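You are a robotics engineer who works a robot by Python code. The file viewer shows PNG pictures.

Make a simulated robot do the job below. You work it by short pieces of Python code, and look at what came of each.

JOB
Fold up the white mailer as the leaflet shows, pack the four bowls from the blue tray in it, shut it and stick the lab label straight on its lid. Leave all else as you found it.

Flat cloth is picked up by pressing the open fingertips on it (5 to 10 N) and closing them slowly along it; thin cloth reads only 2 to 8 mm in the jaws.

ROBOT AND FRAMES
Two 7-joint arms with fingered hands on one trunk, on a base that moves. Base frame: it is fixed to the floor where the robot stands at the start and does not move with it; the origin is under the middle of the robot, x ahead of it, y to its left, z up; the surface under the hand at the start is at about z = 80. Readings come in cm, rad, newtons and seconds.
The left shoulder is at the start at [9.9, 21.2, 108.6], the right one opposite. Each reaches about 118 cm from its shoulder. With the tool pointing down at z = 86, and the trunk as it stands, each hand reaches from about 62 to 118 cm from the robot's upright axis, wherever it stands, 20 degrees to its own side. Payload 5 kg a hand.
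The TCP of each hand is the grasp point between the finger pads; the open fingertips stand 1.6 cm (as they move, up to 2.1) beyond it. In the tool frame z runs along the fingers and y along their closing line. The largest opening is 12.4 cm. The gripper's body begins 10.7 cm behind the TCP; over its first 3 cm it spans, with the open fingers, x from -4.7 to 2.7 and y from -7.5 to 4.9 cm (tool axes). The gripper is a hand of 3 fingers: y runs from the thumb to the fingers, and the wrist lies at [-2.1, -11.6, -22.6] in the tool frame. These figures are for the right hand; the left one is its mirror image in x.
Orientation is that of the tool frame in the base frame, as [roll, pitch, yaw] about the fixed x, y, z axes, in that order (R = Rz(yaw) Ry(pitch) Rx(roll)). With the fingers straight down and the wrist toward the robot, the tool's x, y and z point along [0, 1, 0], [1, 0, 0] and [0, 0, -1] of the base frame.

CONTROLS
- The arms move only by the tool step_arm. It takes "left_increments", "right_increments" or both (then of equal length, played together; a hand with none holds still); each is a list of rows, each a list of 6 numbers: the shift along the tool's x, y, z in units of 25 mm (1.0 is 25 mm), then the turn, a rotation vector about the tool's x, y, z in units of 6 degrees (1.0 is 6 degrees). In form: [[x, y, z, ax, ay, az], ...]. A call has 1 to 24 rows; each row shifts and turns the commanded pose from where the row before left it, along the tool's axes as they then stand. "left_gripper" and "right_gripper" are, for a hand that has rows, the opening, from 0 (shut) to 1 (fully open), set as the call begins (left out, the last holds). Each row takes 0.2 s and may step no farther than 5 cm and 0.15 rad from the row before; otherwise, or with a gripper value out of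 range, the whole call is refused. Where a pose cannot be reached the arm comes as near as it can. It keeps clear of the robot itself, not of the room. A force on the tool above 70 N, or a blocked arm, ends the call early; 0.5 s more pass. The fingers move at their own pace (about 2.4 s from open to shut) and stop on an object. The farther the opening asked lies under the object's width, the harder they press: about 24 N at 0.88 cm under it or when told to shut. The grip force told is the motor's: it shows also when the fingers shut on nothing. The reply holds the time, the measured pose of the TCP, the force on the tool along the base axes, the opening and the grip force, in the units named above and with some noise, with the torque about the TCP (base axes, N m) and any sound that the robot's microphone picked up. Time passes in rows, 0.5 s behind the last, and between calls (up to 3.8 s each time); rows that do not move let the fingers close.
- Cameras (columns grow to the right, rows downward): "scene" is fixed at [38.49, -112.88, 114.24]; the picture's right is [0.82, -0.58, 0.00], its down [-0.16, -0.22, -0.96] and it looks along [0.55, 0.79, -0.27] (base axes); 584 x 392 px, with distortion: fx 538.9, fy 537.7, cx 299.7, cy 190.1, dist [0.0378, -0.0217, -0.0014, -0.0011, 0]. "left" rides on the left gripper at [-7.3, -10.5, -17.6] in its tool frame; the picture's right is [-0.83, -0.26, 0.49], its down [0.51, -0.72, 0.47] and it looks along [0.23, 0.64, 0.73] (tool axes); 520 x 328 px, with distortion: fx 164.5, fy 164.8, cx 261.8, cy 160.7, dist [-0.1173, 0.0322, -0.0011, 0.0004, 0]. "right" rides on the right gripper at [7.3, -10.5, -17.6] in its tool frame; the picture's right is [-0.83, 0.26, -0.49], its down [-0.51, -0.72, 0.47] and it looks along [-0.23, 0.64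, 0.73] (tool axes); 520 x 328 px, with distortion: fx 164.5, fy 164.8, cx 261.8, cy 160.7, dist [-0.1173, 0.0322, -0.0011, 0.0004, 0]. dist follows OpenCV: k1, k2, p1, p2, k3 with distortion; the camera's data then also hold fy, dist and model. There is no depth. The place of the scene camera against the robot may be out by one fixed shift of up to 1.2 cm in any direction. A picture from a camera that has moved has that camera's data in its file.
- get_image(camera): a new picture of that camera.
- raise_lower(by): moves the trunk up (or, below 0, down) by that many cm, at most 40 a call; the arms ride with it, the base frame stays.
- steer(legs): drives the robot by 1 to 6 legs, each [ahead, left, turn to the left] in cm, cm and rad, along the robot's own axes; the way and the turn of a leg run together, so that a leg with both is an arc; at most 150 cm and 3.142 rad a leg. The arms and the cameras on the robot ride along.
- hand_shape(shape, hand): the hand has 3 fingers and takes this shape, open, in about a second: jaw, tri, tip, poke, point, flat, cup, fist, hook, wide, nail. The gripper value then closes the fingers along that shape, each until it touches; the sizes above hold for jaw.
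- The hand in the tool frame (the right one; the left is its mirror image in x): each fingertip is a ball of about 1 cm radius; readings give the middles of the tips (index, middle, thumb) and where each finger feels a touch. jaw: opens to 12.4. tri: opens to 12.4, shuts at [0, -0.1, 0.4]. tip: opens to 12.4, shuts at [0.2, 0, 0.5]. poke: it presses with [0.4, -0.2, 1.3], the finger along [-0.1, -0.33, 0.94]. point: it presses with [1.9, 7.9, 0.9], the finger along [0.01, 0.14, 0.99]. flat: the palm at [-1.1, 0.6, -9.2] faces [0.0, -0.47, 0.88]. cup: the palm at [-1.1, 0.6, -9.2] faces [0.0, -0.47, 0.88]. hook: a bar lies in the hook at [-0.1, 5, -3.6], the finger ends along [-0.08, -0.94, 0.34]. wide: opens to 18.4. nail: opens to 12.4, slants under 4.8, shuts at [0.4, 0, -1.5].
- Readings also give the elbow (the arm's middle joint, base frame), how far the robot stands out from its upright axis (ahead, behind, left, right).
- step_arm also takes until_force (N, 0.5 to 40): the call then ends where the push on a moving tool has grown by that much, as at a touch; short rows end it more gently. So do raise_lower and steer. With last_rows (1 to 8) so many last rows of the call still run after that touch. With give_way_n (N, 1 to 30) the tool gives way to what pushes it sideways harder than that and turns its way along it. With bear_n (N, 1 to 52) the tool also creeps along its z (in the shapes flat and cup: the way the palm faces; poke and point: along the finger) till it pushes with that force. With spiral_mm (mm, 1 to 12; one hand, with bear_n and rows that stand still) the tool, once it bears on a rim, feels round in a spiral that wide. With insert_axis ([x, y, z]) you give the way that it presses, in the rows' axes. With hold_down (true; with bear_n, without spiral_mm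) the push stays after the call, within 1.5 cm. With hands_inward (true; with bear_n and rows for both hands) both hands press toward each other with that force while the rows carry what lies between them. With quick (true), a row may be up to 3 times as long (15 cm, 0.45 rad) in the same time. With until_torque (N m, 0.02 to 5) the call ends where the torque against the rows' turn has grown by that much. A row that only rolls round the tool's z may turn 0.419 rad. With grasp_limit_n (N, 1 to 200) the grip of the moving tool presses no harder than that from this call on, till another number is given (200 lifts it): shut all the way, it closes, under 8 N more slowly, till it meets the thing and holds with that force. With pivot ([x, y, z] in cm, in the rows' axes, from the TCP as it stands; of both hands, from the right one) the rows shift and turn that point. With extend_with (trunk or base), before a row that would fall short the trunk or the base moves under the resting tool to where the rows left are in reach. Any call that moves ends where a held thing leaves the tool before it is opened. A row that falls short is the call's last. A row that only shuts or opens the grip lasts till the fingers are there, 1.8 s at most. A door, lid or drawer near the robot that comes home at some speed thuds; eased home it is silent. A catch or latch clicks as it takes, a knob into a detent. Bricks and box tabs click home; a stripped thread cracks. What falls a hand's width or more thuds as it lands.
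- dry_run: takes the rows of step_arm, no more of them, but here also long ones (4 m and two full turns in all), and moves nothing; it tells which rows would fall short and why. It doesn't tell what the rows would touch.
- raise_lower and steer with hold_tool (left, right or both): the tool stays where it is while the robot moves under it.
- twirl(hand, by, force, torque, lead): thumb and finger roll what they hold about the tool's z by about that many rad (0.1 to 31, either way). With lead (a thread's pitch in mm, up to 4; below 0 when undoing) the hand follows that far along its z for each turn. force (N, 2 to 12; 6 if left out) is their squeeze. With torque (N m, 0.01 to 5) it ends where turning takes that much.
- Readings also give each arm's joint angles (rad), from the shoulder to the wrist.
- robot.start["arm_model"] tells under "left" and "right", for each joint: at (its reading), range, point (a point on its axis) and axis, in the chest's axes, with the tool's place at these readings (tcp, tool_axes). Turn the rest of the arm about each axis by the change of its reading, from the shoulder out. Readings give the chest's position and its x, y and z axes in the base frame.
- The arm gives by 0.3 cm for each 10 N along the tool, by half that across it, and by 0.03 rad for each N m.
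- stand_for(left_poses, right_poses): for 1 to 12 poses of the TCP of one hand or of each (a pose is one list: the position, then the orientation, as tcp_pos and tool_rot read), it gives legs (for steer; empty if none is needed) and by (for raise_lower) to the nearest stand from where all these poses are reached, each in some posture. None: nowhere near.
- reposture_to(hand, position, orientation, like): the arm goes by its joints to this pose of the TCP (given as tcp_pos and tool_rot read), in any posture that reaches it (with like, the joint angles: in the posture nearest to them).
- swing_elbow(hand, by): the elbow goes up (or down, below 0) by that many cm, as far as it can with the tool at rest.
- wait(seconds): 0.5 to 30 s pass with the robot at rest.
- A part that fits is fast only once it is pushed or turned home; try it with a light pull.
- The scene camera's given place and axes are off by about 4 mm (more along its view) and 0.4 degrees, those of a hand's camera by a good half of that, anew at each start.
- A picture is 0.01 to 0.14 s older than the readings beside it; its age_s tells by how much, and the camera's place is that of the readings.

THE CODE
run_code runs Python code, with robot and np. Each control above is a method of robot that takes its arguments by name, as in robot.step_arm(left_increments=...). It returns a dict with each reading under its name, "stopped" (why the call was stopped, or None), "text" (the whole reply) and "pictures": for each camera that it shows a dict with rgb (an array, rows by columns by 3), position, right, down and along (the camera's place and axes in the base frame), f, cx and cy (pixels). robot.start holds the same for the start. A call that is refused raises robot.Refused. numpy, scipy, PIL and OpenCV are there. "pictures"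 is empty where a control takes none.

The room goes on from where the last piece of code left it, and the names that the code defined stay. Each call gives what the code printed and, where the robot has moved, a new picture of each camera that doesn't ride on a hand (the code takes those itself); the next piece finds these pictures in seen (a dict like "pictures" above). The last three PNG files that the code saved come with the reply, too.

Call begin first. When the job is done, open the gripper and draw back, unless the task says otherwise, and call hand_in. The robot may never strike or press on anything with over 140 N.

Request:
begin()

```text
The code runs in /workdir/runs/start0.
t: 0.0
left_tcp_pos: [66.23, 11.88, 101.42]
left_tool_rot: [3.141, 0.002, 1.571]
left_ft_force: [0.5, 0.8, -0.2]
left_wrist_torque: [0.04, 0.03, -0.02]
left_opening: 12.36
left_grasp_force: 0.1
left_shape: jaw
left_fingertips: [[-0.96, 7.06, 0.32], [1.52, 7.1, 0.44], [0.01, -7.17, 0.14]]
left_joint angles: [1.84, 0.665, -0.749, 2.211, 0.969, -2.011, 1.082]
left_elbow: [47.56, 48.98, 97.1]
right_tcp_pos: [58.63, -30.84, 106.61]
right_tool_rot: [-3.141, 0.0, 1.572]
right_ft_force: [-1.1, -0.4, 0.5]
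right_wrist_torque: [-0.01, -0.01, 0.03]
right_opening: 12.38
right_grasp_force: 0.0
right_shape: jaw
right_fingertips: [[0.88, 7.07, 0.4], [-1.62, 7.23, 0.45], [0.0, -7.23, 0.23]]
right_joint angles: [1.728, 1.119, -0.431, 2.306, -1.84, 1.881, -2.253]
right_elbow: [31.25, -63.76, 101.52]
trunk travel left (down, up): [-27.5, 28.8]
robot x, y, heading: [0.25, -0.42, -0.004]
stands out: [75.8, 29.7, 58.1, 73.1]
chest position: [8.4, -0.04, 109.8]
chest axes: [[0.8074, 0.0, -0.59], [0.0, 1.0, 0.0], [0.59, 0.0, 0.8074]]
at 0 s; pictures: scene
```

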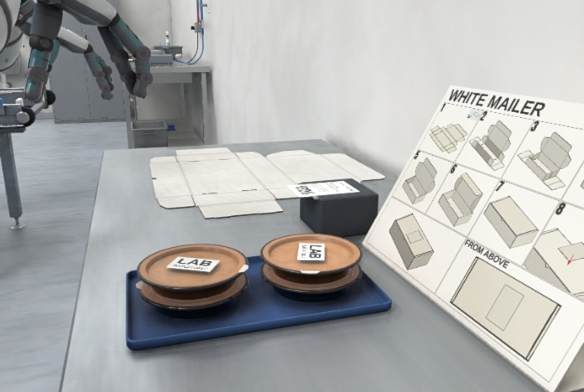

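```python
import numpy as np, cv2
from PIL import Image
print(robot.start.keys())
for k,v in robot.start.items():
    if k not in('pictures','text'): print(k,v)
for c in ['left','right','scene']:
    r=robot.get_image(camera=c)
    p=r['pictures'][c]
    print({k:v for k,v in p.items() if k!='rgb'})
    Image.fromarray(p['rgb']).resize((p['rgb'].shape[1]*2,p['rgb'].shape[0]*2),Image.LANCZOS).save(f'{c}.png')
```

```text
dict_keys(['stopped', 'text', 't', 'left_tcp_pos', 'left_tool_rot', 'left_ft_force', 'left_wrist_torque', 'left_opening', 'left_grasp_force', 'left_shape', 'left_fingertips', 'left_joint angles', 'left_elbow', 'right_tcp_pos', 'right_tool_rot', 'right_ft_force', 'right_wrist_torque', 'right_opening', 'right_grasp_force', 'right_shape', 'right_fingertips', 'right_joint angles', 'right_elbow', 'trunk travel left (down, up)', 'robot x, y, heading', 'stands out', 'chest position', 'chest axes', 'pictures', 'arm_model'])
stopped None
t 0.0
left_tcp_pos [66.23, 11.88, 101.42]
left_tool_rot [3.141, 0.002, 1.571]
left_ft_force [0.5, 0.8, -0.2]
left_wrist_torque [0.04, 0.03, -0.02]
left_opening 12.36
left_grasp_force 0.1
left_shape jaw
left_fingertips [[-0.96, 7.06, 0.32], [1.52, 7.1, 0.44], [0.01, -7.17, 0.14]]
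left_joint angles [1.84, 0.665, -0.749, 2.211, 0.969, -2.011, 1.082]
left_elbow [47.56, 48.98, 97.1]
right_tcp_pos [58.63, -30.84, 106.61]
right_tool_rot [-3.141, 0.0, 1.572]
right_ft_force [-1.1, -0.4, 0.5]
right_wrist_torque [-0.01, -0.01, 0.03]
right_opening 12.38
right_grasp_force 0.0
right_shape jaw
right_fingertips [[0.88, 7.07, 0.4], [-1.62, 7.23, 0.45], [0.0, -7.23, 0.23]]
right_joint angles [1.728, 1.119, -0.431, 2.306, -1.84, 1.881, -2.253]
right_elbow [31.25, -63.76, 101.52]
trunk travel left (down, up) [-27.5, 28.8]
robot x, y, heading [0.25, -0.42, -0.004]
stands out [75.8, 29.7, 58.1, 73.1]
chest position [8.4, -0.04, 109.8]
chest axes [[0.8074, 0.0, -0.59], [0.0, 1.0, 0.0], [0.59, 0.0, 0.8074]]
arm_model {'left': {'at': [1.83958, 0.66427, -0.74875, 2.21098, 0.96848, -2.0101, 1.0821], 'range': [[-1.15192, 2.96706], [-0.40143, 2.56563], [-2.56563, 2.56563], [0.03491, 2.51327], [-2.86234, 2.86234], [-2.00713, 2.00713], [-3.00197, 3.00197]], 'point': [[2.0, 12.79, 0.0], [2.0, 21.17, 0.0], [12.89, 30.02, 3.0], [39.07, 48.74, 12.94], [37.68, 38.09, 22.8], [29.12, 14.12, 38.74], [34.38, 14.12, 37.15]], 'axis': [[0.0, -1.0, 0.0], [-0.2656, 0.0, 0.9641], [-0.759, -0.6165, -0.2091], [0.6162, -0.5767, -0.5363], [0.285, 0.7981, -0.5308], [-0.2559, -0.4703, -0.8446], [-0.9572, 0.0014, 0.2893]], 'slides': [False, False, False, False, False, False, False], 'tcp': [51.77, 11.95, 27.38], 'tool_axes': [[0.0011, 1.0, -0.0013], [0.8071, -0.0001, 0.5904], [0.5904, -0.0017, -0.8071]]}, 'right': {'at': [1.72857, 1.11876, -0.43127, 2.30628, -1.8394, 1.88234, -2.25305], 'range': [[-1.15192, 2.96706], [-0.40143, 2.56563], [-2.56563, 2.56563], [0.03491, 2.51327], [-2.86234, 2.86234], [-2.00713, 2.00713], [-3.00197, 3.00197]], 'point': [[2.0, -12.8, 0.0], [2.0, -21.17, 0.0], [8.19, -34.08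, 0.98], [23.46, -63.55, 6.72], [23.46, -55.07, 18.57], [19.86, -32.88, 38.48], [25.13, -32.88, 36.89]], 'axis': [[0.0, -1.0, 0.0], [0.1571, 0.0, -0.9876], [0.4313, -0.8996, 0.0686], [-0.8727, -0.3968, 0.2845], [-0.1198, 0.7389, 0.663], [-0.2247, 0.6303, -0.7431], [0.9572, 0.0001, -0.2893]], 'slides': [False, False, False, False, False, False, False], 'tcp': [42.52, -30.74, 27.11], 'tool_axes': [[-0.0002, 1.0, -0.0002], [0.8071, 0.0002, 0.5904], [0.5904, 0.0, -0.8071]]}}
{'position': array([ 55.76,   4.81, 118.85]), 'right': array([-0.2611, -0.8308, -0.4914]), 'down': array([-0.7209,  0.5065, -0.4731]), 'along': array([ 0.642 ,  0.2306, -0.7313]), 'f': 164.5, 'cx': 261.8, 'cy': 160.7, 'fy': 164.8, 'dist': array([-0.1173,  0.0322, -0.0011,  0.0004,  0.    ]), 'model': 'radial', 'age_s': 0.052}
{'position': array([ 48.37, -23.32, 124.28]), 'right': array([ 0.2627, -0.8298,  0.4923]), 'down': array([-0.7217, -0.5076, -0.4707]), 'along': array([ 0.6405, -0.2316, -0.7322]), 'f': 164.5, 'cx': 261.8, 'cy': 160.7, 'fy': 164.8, 'dist': array([-0.1173,  0.0322, -0.0011,  0.0004,  0.    ]), 'model': 'radial', 'age_s': 0.029}
{'position': array([  38.49, -112.88,  114.24]), 'right': array([ 0.8174, -0.5761,  0.    ]), 'down': array([-0.1574, -0.2233, -0.962 ]), 'along': array([ 0.5542,  0.7863, -0.2732]), 'f': 538.9, 'cx': 299.7, 'cy': 190.1, 'fy': 537.7, 'dist': array([ 0.0378, -0.0217, -0.0014, -0.0011,  0.    ]), 'model': 'radial', 'age_s': 0.049}
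at 0 s; pictures: left.png, right.png, scene.png
```

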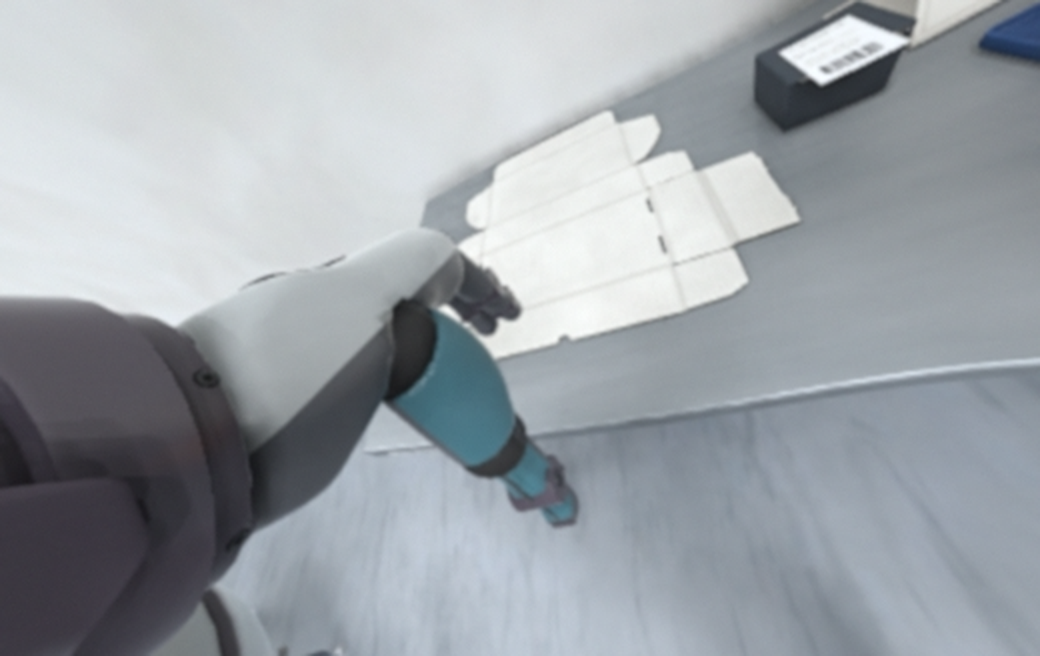

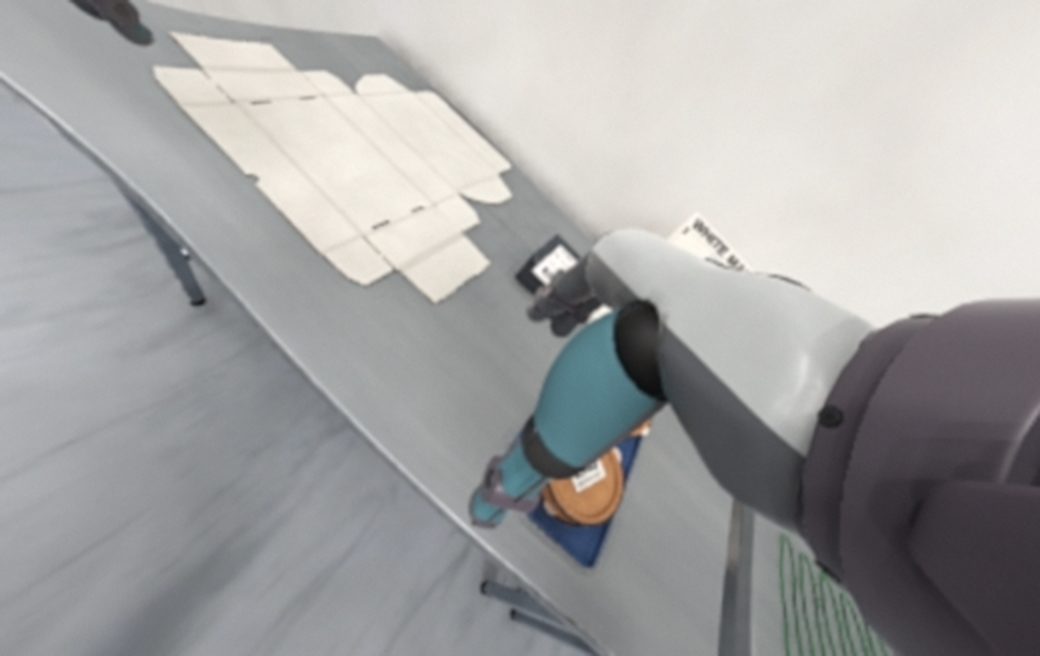

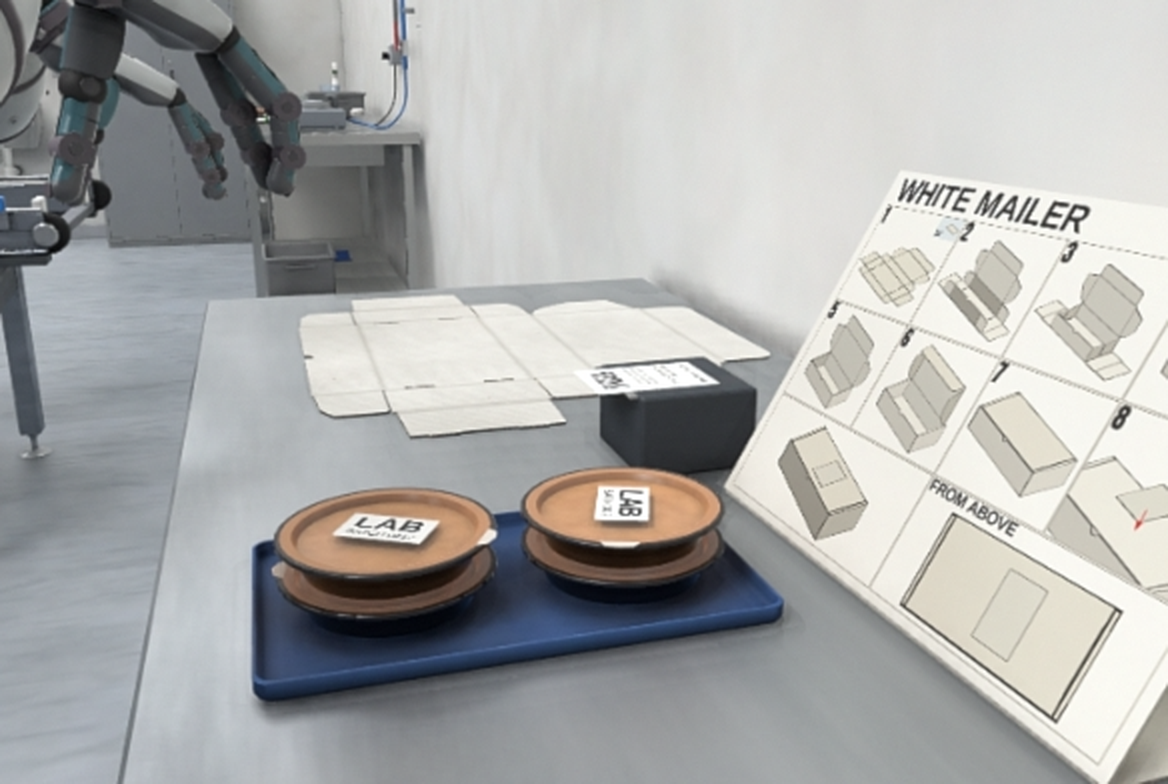

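```python
src = r'''
import numpy as np, cv2
from PIL import Image, ImageDraw
from scipy.spatial.transform import Rotation as Rot
np.set_printoptions(precision=2, suppress=True, linewidth=160)
def Rm(rpy): return Rot.from_euler('xyz',rpy).as_matrix()
def rpy(R): return Rot.from_matrix(R).as_euler('xyz')
def K(p): return np.array([[p['f'],0,p['cx']],[0,p.get('fy',p['f']),p['cy']],[0,0,1.]])
def Rc(p):
    M=np.array([p['right'],p['down'],p['along']],float)
    u,s,vt=np.linalg.svd(M); return u@vt
def proj(p,X):
    X=np.asarray(X,float); sh=X.shape[:-1]
    c=(X.reshape(-1,3)-p['position'])@Rc(p).T
    z=c[:,2]; x=c[:,0]/z; y=c[:,1]/z
    k1,k2,p1,p2,k3=p['dist']; r2=x*x+y*y; d=1+k1*r2+k2*r2*r2+k3*r2**3
    xd=x*d+2*p1*x*y+p2*(r2+2*x*x); yd=y*d+p1*(r2+2*y*y)+2*p2*x*y
    uv=np.stack([p['f']*xd+p['cx'],p['fy']*yd+p['cy']],1)
    uv[(z<0.5)|(r2>5)]=-1e4
    return uv.reshape(sh+(2,))
def ray(p,uv):
    uv=np.asarray(uv,float).reshape(-1,1,2)
    n=cv2.undistortPointsIter(uv,K(p),np.array(p['dist'],float),None,None,(3,100,1e-9)).reshape(-1,2)
    d=np.c_[n,np.ones(len(n))]@Rc(p)
    return d/np.linalg.norm(d,axis=1,keepdims=True)
def onz(p,uv,z):
    d=ray(p,uv); t=(z-p['position'][2])/d[:,2]
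    return p['position']+d*t[:,None]
def tri(obs):
    A=np.zeros((3,3));b=np.zeros(3);L=[]
    for p,uv in obs:
        d=ray(p,uv)[0]; M=np.eye(3)-np.outer(d,d); A+=M; b+=M@p['position']; L.append((M,p['position']))
    X=np.linalg.solve(A,b)
    return X,[round(float(np.linalg.norm(M@(X-o))),2) for M,o in L]
def planeview(p,o,u,v,w,h,s):
    U,V=np.meshgrid(np.arange(int(w*s))/s,np.arange(int(h*s))/s)
    X=np.array(o)+U[...,None]*np.array(u)+V[...,None]*np.array(v)
    uv=proj(p,X).astype(np.float32)
    return cv2.remap(p['rgb'],uv[...,0],uv[...,1],cv2.INTER_CUBIC)
def top(p,z,x0,x1,y0,y1,s=12,grid=5,name=None):
    im=planeview(p,[x1,y1,z],[0,-1,0],[-1,0,0],y1-y0,x1-x0,s).copy()
    if grid:
        ov=im.copy()
        for x in np.arange(np.ceil(x0/grid)*grid,x1,grid):
            r=int(round((x1-x)*s)); cv2.line(ov,(0,r),(im.shape[1],r),(0,160,255),1); cv2.putText(im,'%g'%x,(2,r-2),0,0.45,(255,0,0),1)
        for y in np.arange(np.ceil(y0/grid)*grid,y1,grid):
            c=int(round((y1-y)*s)); cv2.line(ov,(c,0),(c,im.shape[0]),(0,160,255),1); cv2.putText(im,'%g'%y,(c+2,12),0,0.45,(255,0,0),1)
        im=cv2.addWeighted(im,0.75,ov,0.25,0)
    if name: Image.fromarray(im).save(name)
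    return im
def crop(p,x0,y0,x1,y1,s=4,name='crop.png',tick=20):
    im=Image.fromarray(p['rgb'][y0:y1,x0:x1]).resize(((x1-x0)*s,(y1-y0)*s),Image.BICUBIC)
    if tick:
        d=ImageDraw.Draw(im)
        for x in range(-(-x0//tick)*tick,x1,tick):
            c=(x-x0+.5)*s; d.line([c,0,c,6],fill=(255,0,0)); d.text((c+2,4),str(x),fill=(255,0,0))
        for y in range(-(-y0//tick)*tick,y1,tick):
            c=(y-y0+.5)*s; d.line([0,c,6,c],fill=(255,0,0)); d.text((8,c-5),str(y),fill=(255,0,0))
    if name: im.save(name)
    return im
def virt(p,target,fov=50,W=900,H=700,up=(0,0,1),name=None):
    a=np.array(target,float)-p['position']; a/=np.linalg.norm(a)
    r=np.cross(a,up); r/=np.linalg.norm(r); d=np.cross(a,r)
    f=W/2/np.tan(np.radians(fov/2))
    U,V=np.meshgrid(np.arange(W)-W/2,np.arange(H)-H/2)
    X=p['position']+50*(a+U[...,None]/f*r+V[...,None]/f*d)
    uv=proj(p,X).astype(np.float32)
    im=cv2.remap(p['rgb'],uv[...,0],uv[...,1],cv2.INTER_CUBIC)
    if name: Image.fromarray(im).save(name)
    return dict(rgb=im,position=p['position'],right=r,down=d,along=a,f=f,fy=f,cx=W/2,cy=H/2,dist=np.zeros(5))
def snap(c,n=1):
    ps=[robot.get_image(camera=c)['pictures'][c] for i in range(n)]
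    p=dict(ps[-1])
    if n>1:
        p['rgb']=np.mean([q['rgb'].astype(float) for q in ps],0).round().astype(np.uint8)
        for k in('position','right','down','along'): p[k]=np.mean([q[k] for q in ps],0)
    return p
def save(p,name,s=2):
    crop(p,0,0,p['rgb'].shape[1],p['rgb'].shape[0],s,name,tick=50)
'''
open('lib.py','w').write(src); exec(src)
S0=snap('scene',6); L0=snap('left',4); R0=snap('right',4)
crop(S0,360,80,584,392,4,'a.png')
top(L0,80,50,125,-45,50,10,5,'b.png');
top(S0,80,50,125,-75,50,8,5,'c.png');
print(robot.get_image(camera='left')['text'])
```

```text
taken
at 0 s; pictures: a.png, b.png, c.png
```

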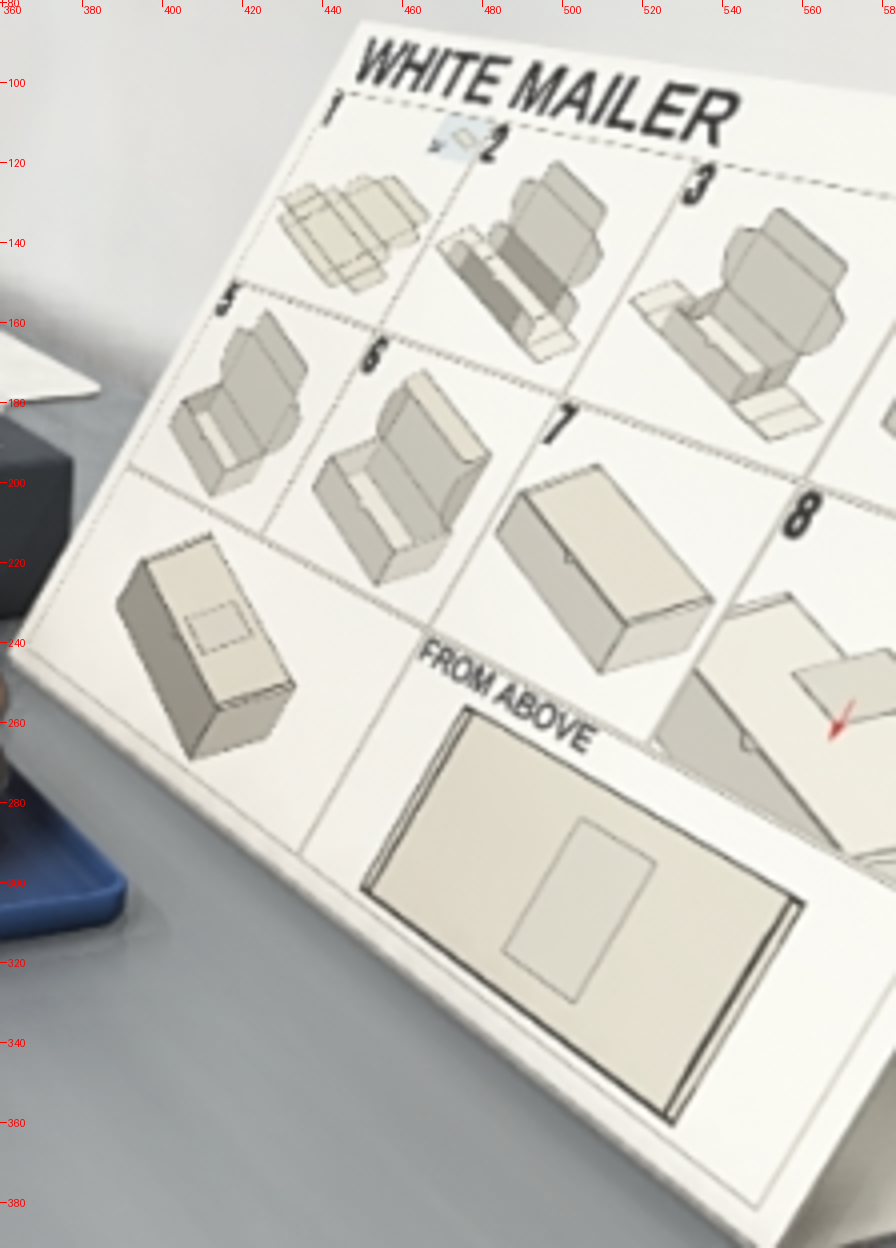

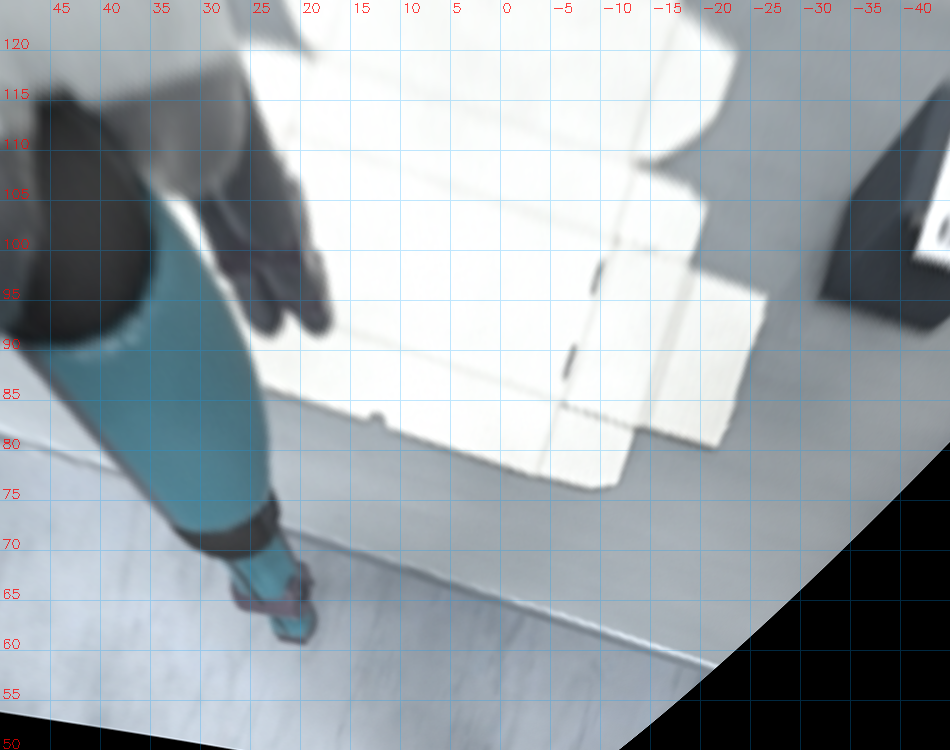

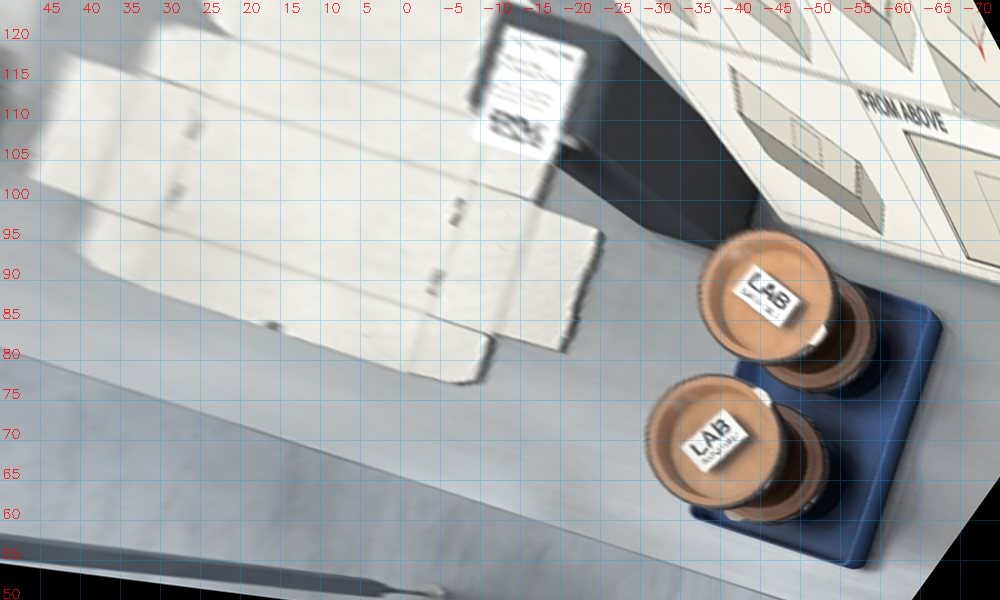

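```python
crop(S0,130,130,400,240,5,'a.png',10)
crop(L0,220,0,520,200,4,'b.png',10)
crop(R0,60,0,330,170,5,'c.png',10)
```

```text
at 0 s; pictures: a.png, b.png, c.png
```

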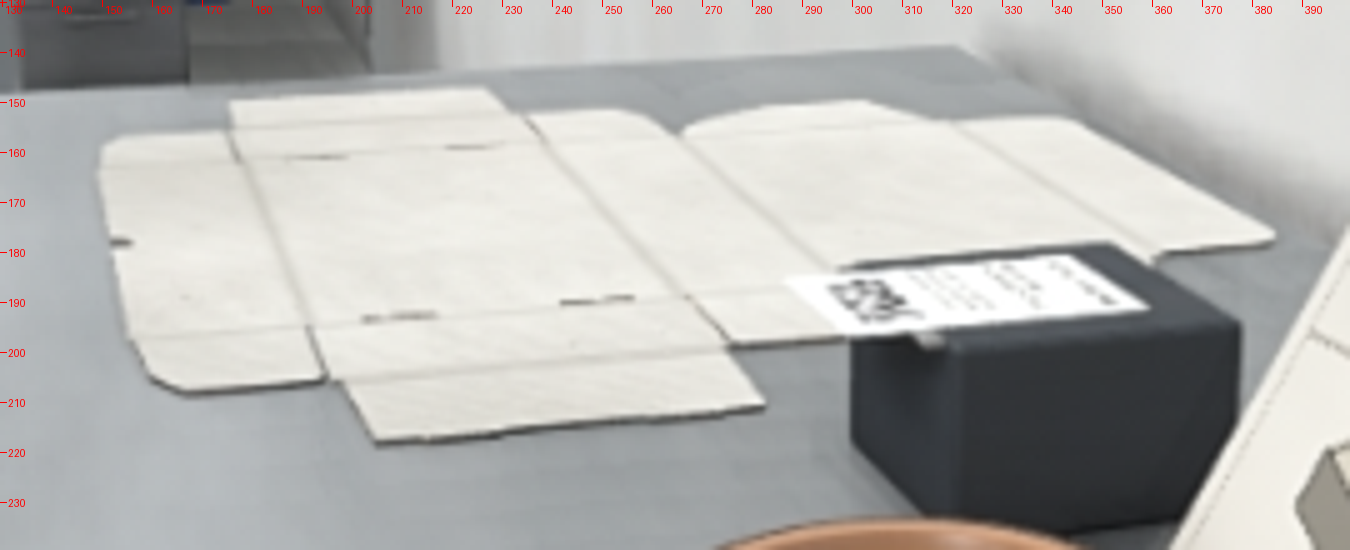

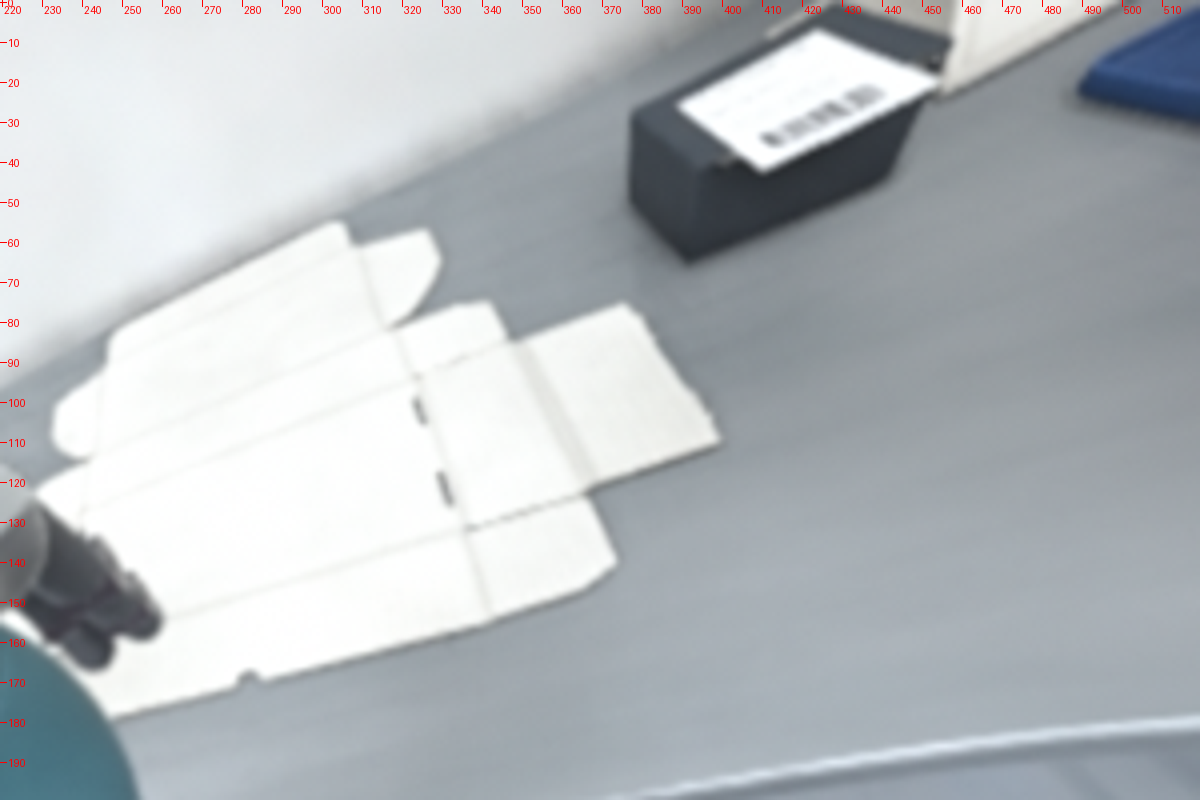

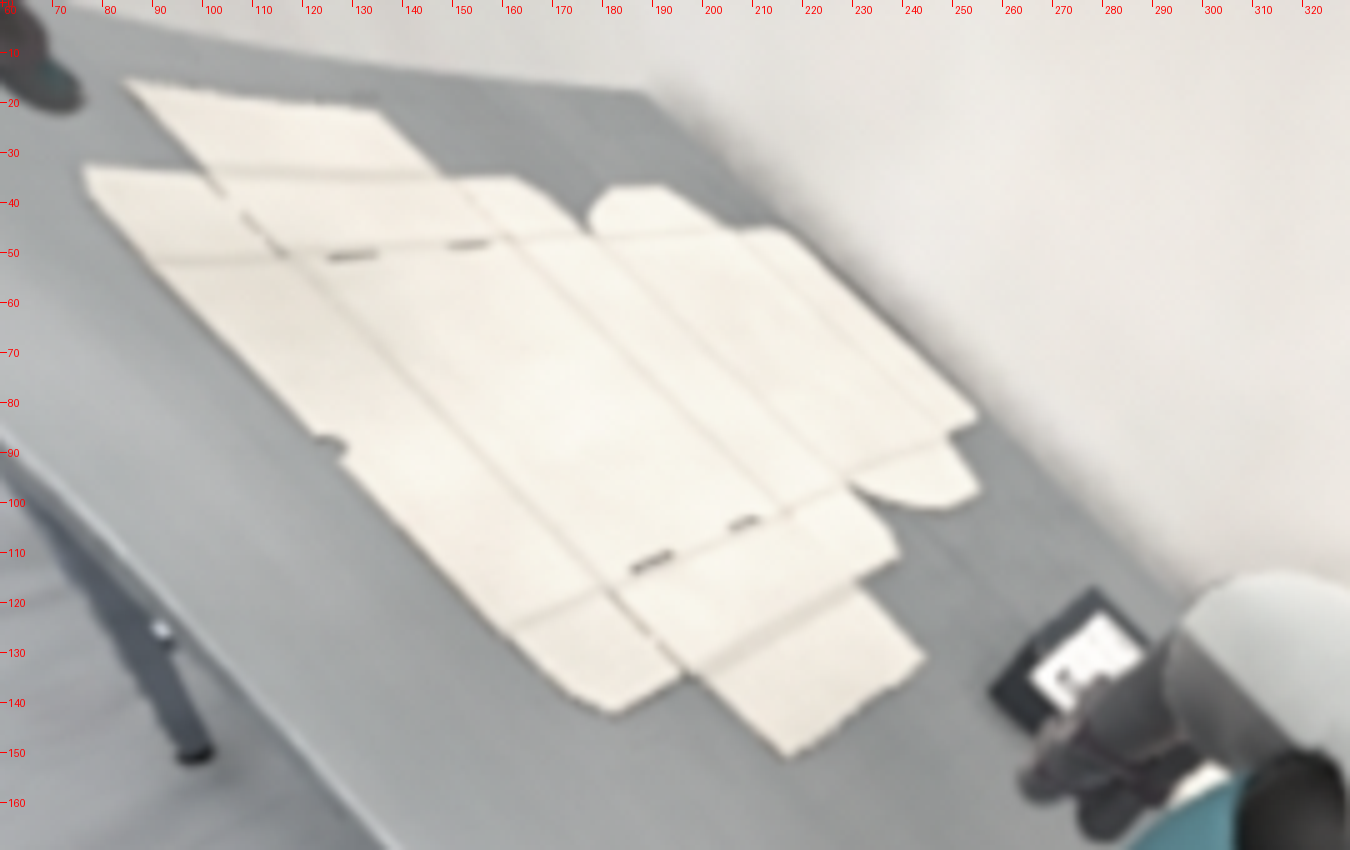

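```python
def c2(x,y,x0,y0,s): return (x/s+x0-.5,y/s+y0-.5)
s_=lambda x,y:(S0,c2(x,y,130,130,5)); l_=lambda x,y:(L0,c2(x,y,220,0,4)); r_=lambda x,y:(R0,c2(x,y,60,0,5))
pts={'inner near R':[s_(376,442),l_(721,440),r_(788,759)],
'inner far R':[s_(766,404),l_(628,302),r_(927,657)],
'notch':[s_(131,242),l_(249,672),r_(342,438)],
'slot1':[s_(400,317),l_(446,489),r_(652,562)],
'slot2':[s_(597,300),l_(420,410),r_(745,523)],
'slot3':[s_(316,157),r_(352,257)],
'inner near L':[s_(228,101),r_(122,78)],
'tuckR':[s_(1277,236),l_(342,221),r_(979,417)],
'labelFL':[s_(1070,255),l_(675,104),r_(1102,611)],
'labelNL':[s_(783,276),l_(763,173),r_(1028,677)],
'labelNR':[s_(843,334),l_(940,82)],
'labelFR':[s_(1149,308),l_(819,28)],
}
for k,o in pts.items():
    print(k,*tri(o), tri([q for q in o if q[0] is not S0])[0] if len(o)==3 else '')
print(onz(S0,[(362,243),(552,392)],80.3))
```

```text
inner near R [ 80.25 -21.77  80.45] [0.22, 0.27, 0.25] [ 80.64 -21.98  79.72]
inner far R [ 95.   -26.62  80.56] [0.2, 0.23, 0.07] [ 95.15 -26.7   80.28]
notch [83.25 11.72 80.89] [0.2, 0.3, 0.21] [83.64 11.99 80.21]
slot1 [88.46 -7.   80.59] [0.24, 0.25, 0.23] [88.94 -7.   79.88]
slot2 [96.91 -9.75 80.59] [0.3, 0.21, 0.24] [97.4  -9.78 79.95]
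slot3 [97.95 22.99 81.15] [0.27, 0.27] 
inner near L [99.69 39.15 81.45] [0.17, 0.17] 
tuckR [130.11 -19.3   80.65] [0.34, 0.21, 0.15] [130.36 -19.33  80.33]
labelFL [102.68 -36.29  87.71] [0.16, 0.25, 0.13] [103.03 -36.5   87.38]
labelNL [ 91.5  -32.85  87.57] [0.51, 0.42, 0.11] [ 91.54 -32.93  87.2 ]
labelNR [ 89.39 -39.92  87.63] [0.28, 0.28] 
labelFR [100.21 -43.56  87.67] [0.21, 0.21] 
[[ 96.91 -48.5   80.3 ]
 [ 85.51 -89.49  80.3 ]]
at 0 s; pictures: none, as the robot has not moved
```

```python
src2 = r'''
ST={}
def upd(r):
    for k,v in r.items():
        if k not in('pictures',): ST[k]=v
    return r
def pose(h): return np.array(ST[h+'_tcp_pos'],float),Rm(ST[h+'_tool_rot'])
RD=np.array([[0,1,0],[1,0,0],[0,0,-1.]]).T
def Rz(d): return Rot.from_euler('z',d,degrees=True).as_matrix()
def Ry(d): return Rot.from_euler('y',d,degrees=True).as_matrix()
def Rx(d): return Rot.from_euler('x',d,degrees=True).as_matrix()
def nseg(p0,R0,p1,R1,ds,da):
    return max(1,int(np.ceil(max(np.linalg.norm(p1-p0)/ds,np.linalg.norm(Rot.from_matrix(R0.T@R1).as_rotvec())/da)-1e-6)))
def interp(p0,R0,p1,R1,n):
    w=Rot.from_matrix(R0.T@R1).as_rotvec()
    return [(p0+(p1-p0)*i/n,R0@Rot.from_rotvec(w*i/n).as_matrix()) for i in range(1,n+1)]
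def torows(p,R,path):
    rows=[]
    for q,Q in path:
        rows.append([float(x) for x in np.r_[R.T@(q-p)/2.5,np.degrees(Rot.from_matrix(R.T@Q).as_rotvec())/6]]); p,R=q,Q
    return rows
def dense(p,R,wps,ds=2.5,da=0.1):
    path=[]
    for q,Q in wps:
        q=np.array(q,float); Q=R if Q is None else Q
        path+=interp(p,R,q,Q,nseg(p,R,q,Q,ds,da)); p,R=q,Q
    return path
'''
open('lib2.py','w').write(src2); exec(src2)
upd(robot.start)
p,R=pose('right')
Rt=Rz(-30)@RD
tp=np.array([76,-66,116])-Rt@np.array([7.3,-10.5,-17.6]); print(tp)
rows=torows(p,R,dense(p,R,[(tp+[0,0,6],Rt),(tp,Rt)]))
d=robot.dry_run(right_increments=rows); print(len(rows),d)
```

```text
[ 81.44 -77.57  98.4 ]
24 {'stopped': None, 'text': 'every row is in reach\nright fingertips at the last pose, as now bent (base frame): [[88.0, -80.2, 98.1], [86.8, -82.5, 98.0], [75.1, -73.9, 98.3]]', 'every row is in reach': '', 'right fingertips at the last pose, as now bent (base frame)': [[88.0, -80.2, 98.1], [86.8, -82.5, 98.0], [75.1, -73.9, 98.3]], 'pictures': {}}
at 0 s; pictures: scene
```

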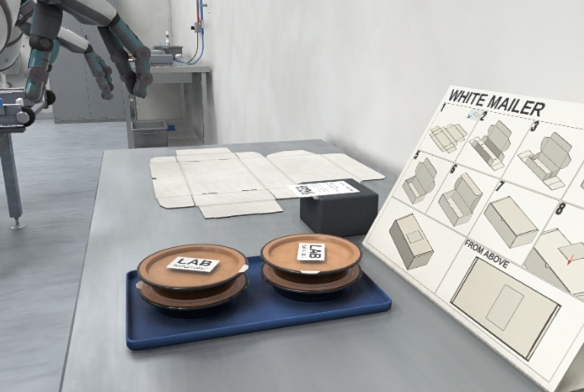

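```python
src3 = r'''
def brief(r=None,hs=('left','right')):
    s=''
    for h in hs:
        s+=f"{h[0].upper()} p={np.array(ST[h+'_tcp_pos'])} F={np.array(ST[h+'_ft_force'])} op={ST[h+'_opening']} g={ST[h+'_grasp_force']} | "
    ex={k:v for k,v in (r or {}).items() if k not in KNOWN}
    print(f"t={ST['t']}",s,'STOP:'+str(r['stopped']) if r and r['stopped'] else '',ex if ex else '')
KNOWN=set(robot.start.keys())
def go(h,wps,g=None,ds=2.5,da=0.1,start=None,quiet=False,**kw):
    p,R=pose(h) if start is None else start
    rows=torows(p,R,dense(p,R,wps,ds,da))
    for i in range(0,len(rows),24):
        a={h+'_increments':rows[i:i+24]}
        if g is not None: a[h+'_gripper']=g
        r=upd(robot.step_arm(**a,**kw))
        if not quiet or r['stopped']: brief(r,(h,))
        if r['stopped']: break
    return r
'''
open('lib3.py','w').write(src3); exec(src3)
tp=np.array([79,-76,99.])
r=go('right',[(tp+[0,0,6],Rt),(tp,Rt)],g=0)
print(r['text'])
R1=snap('right',6); save(R1,'a.png')
```

```text
t=5.1 R p=[ 78.88 -75.91  98.99] F=[-0.9 -0.3  0.6] op=0.0 g=23.9 |   {"right joints allow a turn about the tool's z of": [1.222, -0.175]}
t: 5.1
left_tcp_pos: [66.23, 11.87, 101.42]
left_tool_rot: [3.141, 0.002, 1.571]
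left_ft_force: [0.4, 0.7, -0.6]
left_wrist_torque: [0.01, -0.01, -0.01]
left_opening: 12.36
left_grasp_force: 0.0
left_shape: jaw
left_fingertips: [[-0.96, 7.06, 0.32], [1.52, 7.1, 0.44], [0.01, -7.17, 0.14]]
left_joint angles: [1.836, 0.665, -0.75, 2.211, 0.967, -2.007, 1.082]
left_elbow: [47.38, 48.69, 97.19]
right_tcp_pos: [78.88, -75.91, 98.99]
right_tool_rot: [3.138, 0.005, 1.049]
right_ft_force: [-0.9, -0.3, 0.6]
right_wrist_torque: [-0.01, 0.04, -0.04]
right_opening: 0.0
right_grasp_force: 23.9
right_shape: jaw
right_fingertips: [[0.59, 0.45, 0.48], [-1.59, 0.19, 0.26], [-0.29, -0.69, 0.23]]
right_joint angles: [1.719, 1.194, -0.557, 1.281, -2.192, 1.447, -2.758]
right_elbow: [28.24, -64.87, 102.58]
right joints allow a turn about the tool's z of: [1.222, -0.175]
trunk travel left (down, up): [-27.5, 28.8]
robot x, y, heading: [0.25, -0.42, -0.004]
stands out: [84.6, 29.7, 58.1, 81.3]
chest position: [8.26, 0.01, 109.96]
chest axes: [[0.8083, 0.0001, -0.5888], [0.0, 1.0, 0.0001], [0.5888, -0.0001, 0.8083]]
at 5 s; pictures: scene, a.png
```

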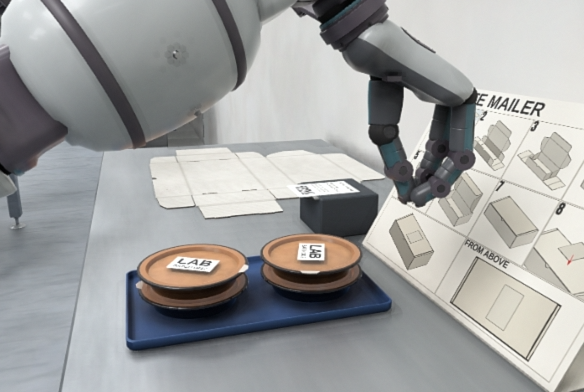

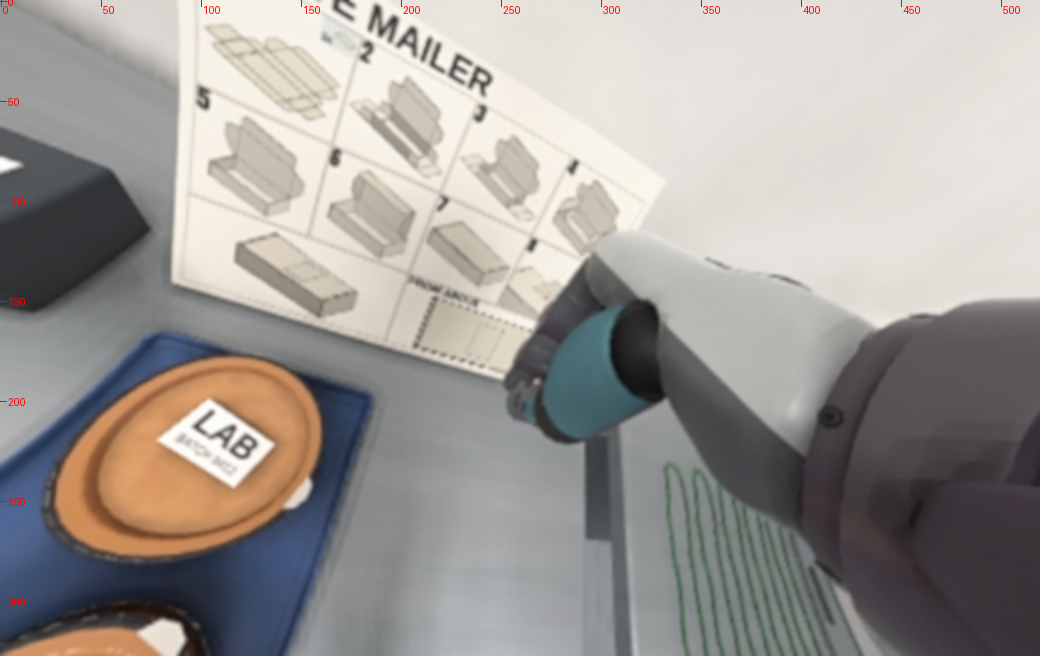

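```python
A,_=tri([(S0,(362,243.5)),(R1,(85.5,141))]); print(A,_)
B,_=tri([(S0,(434,292)),(R1,(192.5,171))]); print(B,_)
C,_=tri([(S0,(533.5,125)),(R1,(240,56))]); print(C,_)
D,_=tri([(S0,(480,115)),(R1,(182,25))]); print(D,_)
E,_=tri([(S0,(413,156)),(R1,(101,48))]); print(E,_)
P=np.array([A,B,C,D,E]); c=P.mean(0); n=np.linalg.svd(P-c)[2][2]; n*=np.sign(n[2]); print(n)
u=np.cross([0,0,1],n); u/=np.linalg.norm(u); v=np.cross(u,n); print(u,v)
o=A-2*u-36*v
Image.fromarray(planeview(S0,o,u,v,48,38,25)).save('a.png')
Image.fromarray(planeview(R1,o,u,v,48,38,25)).save('b.png')
LF=(o,u,v)
```

```text
[ 95.52 -50.14  81.07] [0.07, 0.07]
[ 90.2  -70.17  81.88] [0.02, 0.02]
[102.4  -73.91 103.37] [0.01, 0.01]
[104.55 -64.22 103.41] [0.04, 0.04]
[103.01 -53.63  95.88] [0.32, 0.32]
[-0.84  0.23  0.5 ]
[-0.26 -0.97  0.  ] [-0.48  0.13 -0.87]
at 5 s; pictures: a.png, b.png
```

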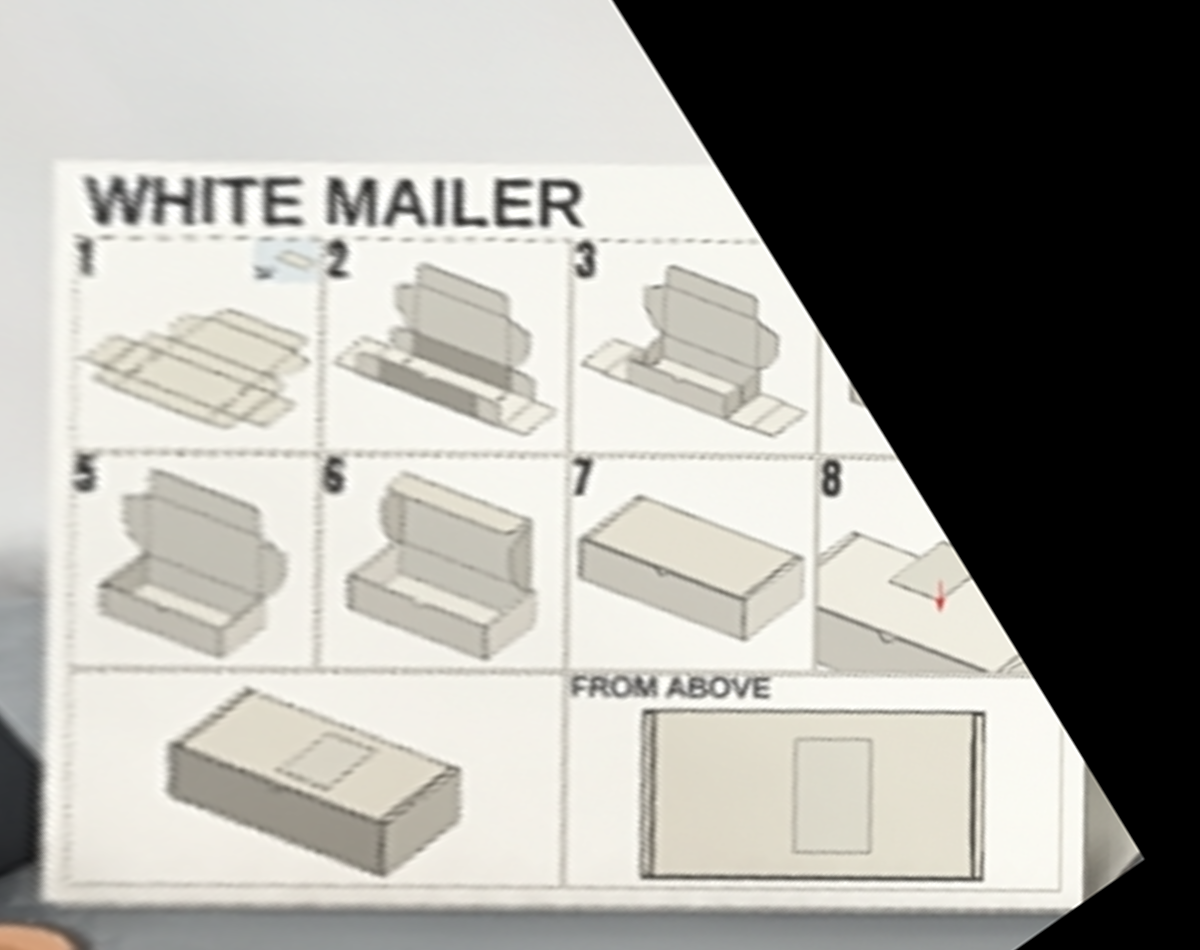

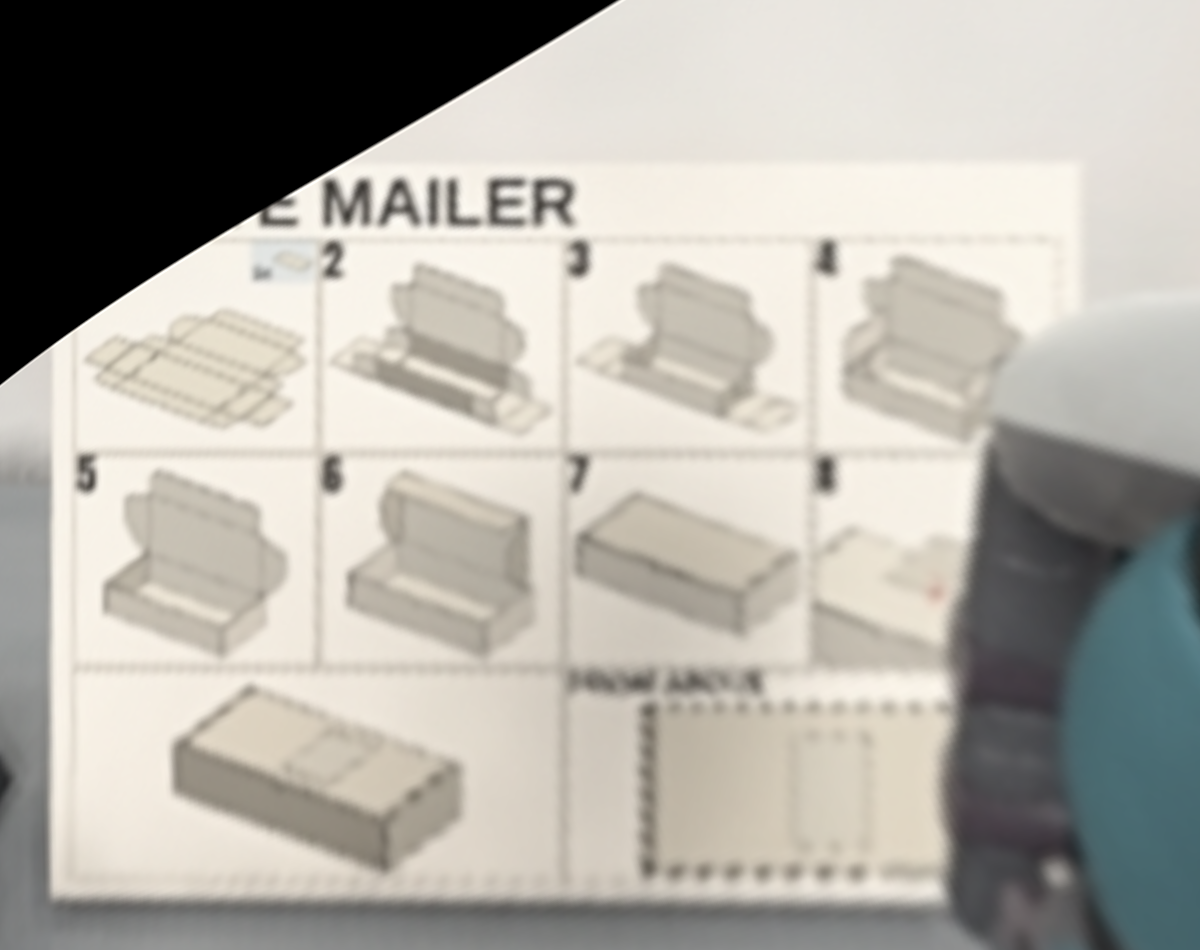

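```python
Rt=Rz(-17)@RD
r=go('right',[([74,-62,103],Rt)])
R2=snap('right',4); save(R2,'a.png')
r=go('right',[([92,-45,102],Rt)])
R3=snap('right',4); save(R3,'b.png')
r=go('right',[([95,-22,98],Rt)])
R4=snap('right',4); save(R4,'c.png')
```

```text
t=7.0 R p=[ 74.15 -61.98 103.14] F=[0.5 0.4 0. ] op=0.0 g=24.3 |   {"right joints allow a turn about the tool's z of": [0.873, -0.175]}
t=9.5 R p=[ 91.88 -44.92 101.78] F=[-0.3  0.4  0.2] op=0.0 g=24.1 |   {"right joints allow a turn about the tool's z of": [2.094, -0.349]}
t=12.0 R p=[ 95.13 -22.06  98.17] F=[ 0.3  0.1 -0.9] op=0.0 g=24.3 |   {"right joints allow a turn about the tool's z of": [1.745, -0.698]}
at 12 s; pictures: scene, a.png, b.png, c.png
```

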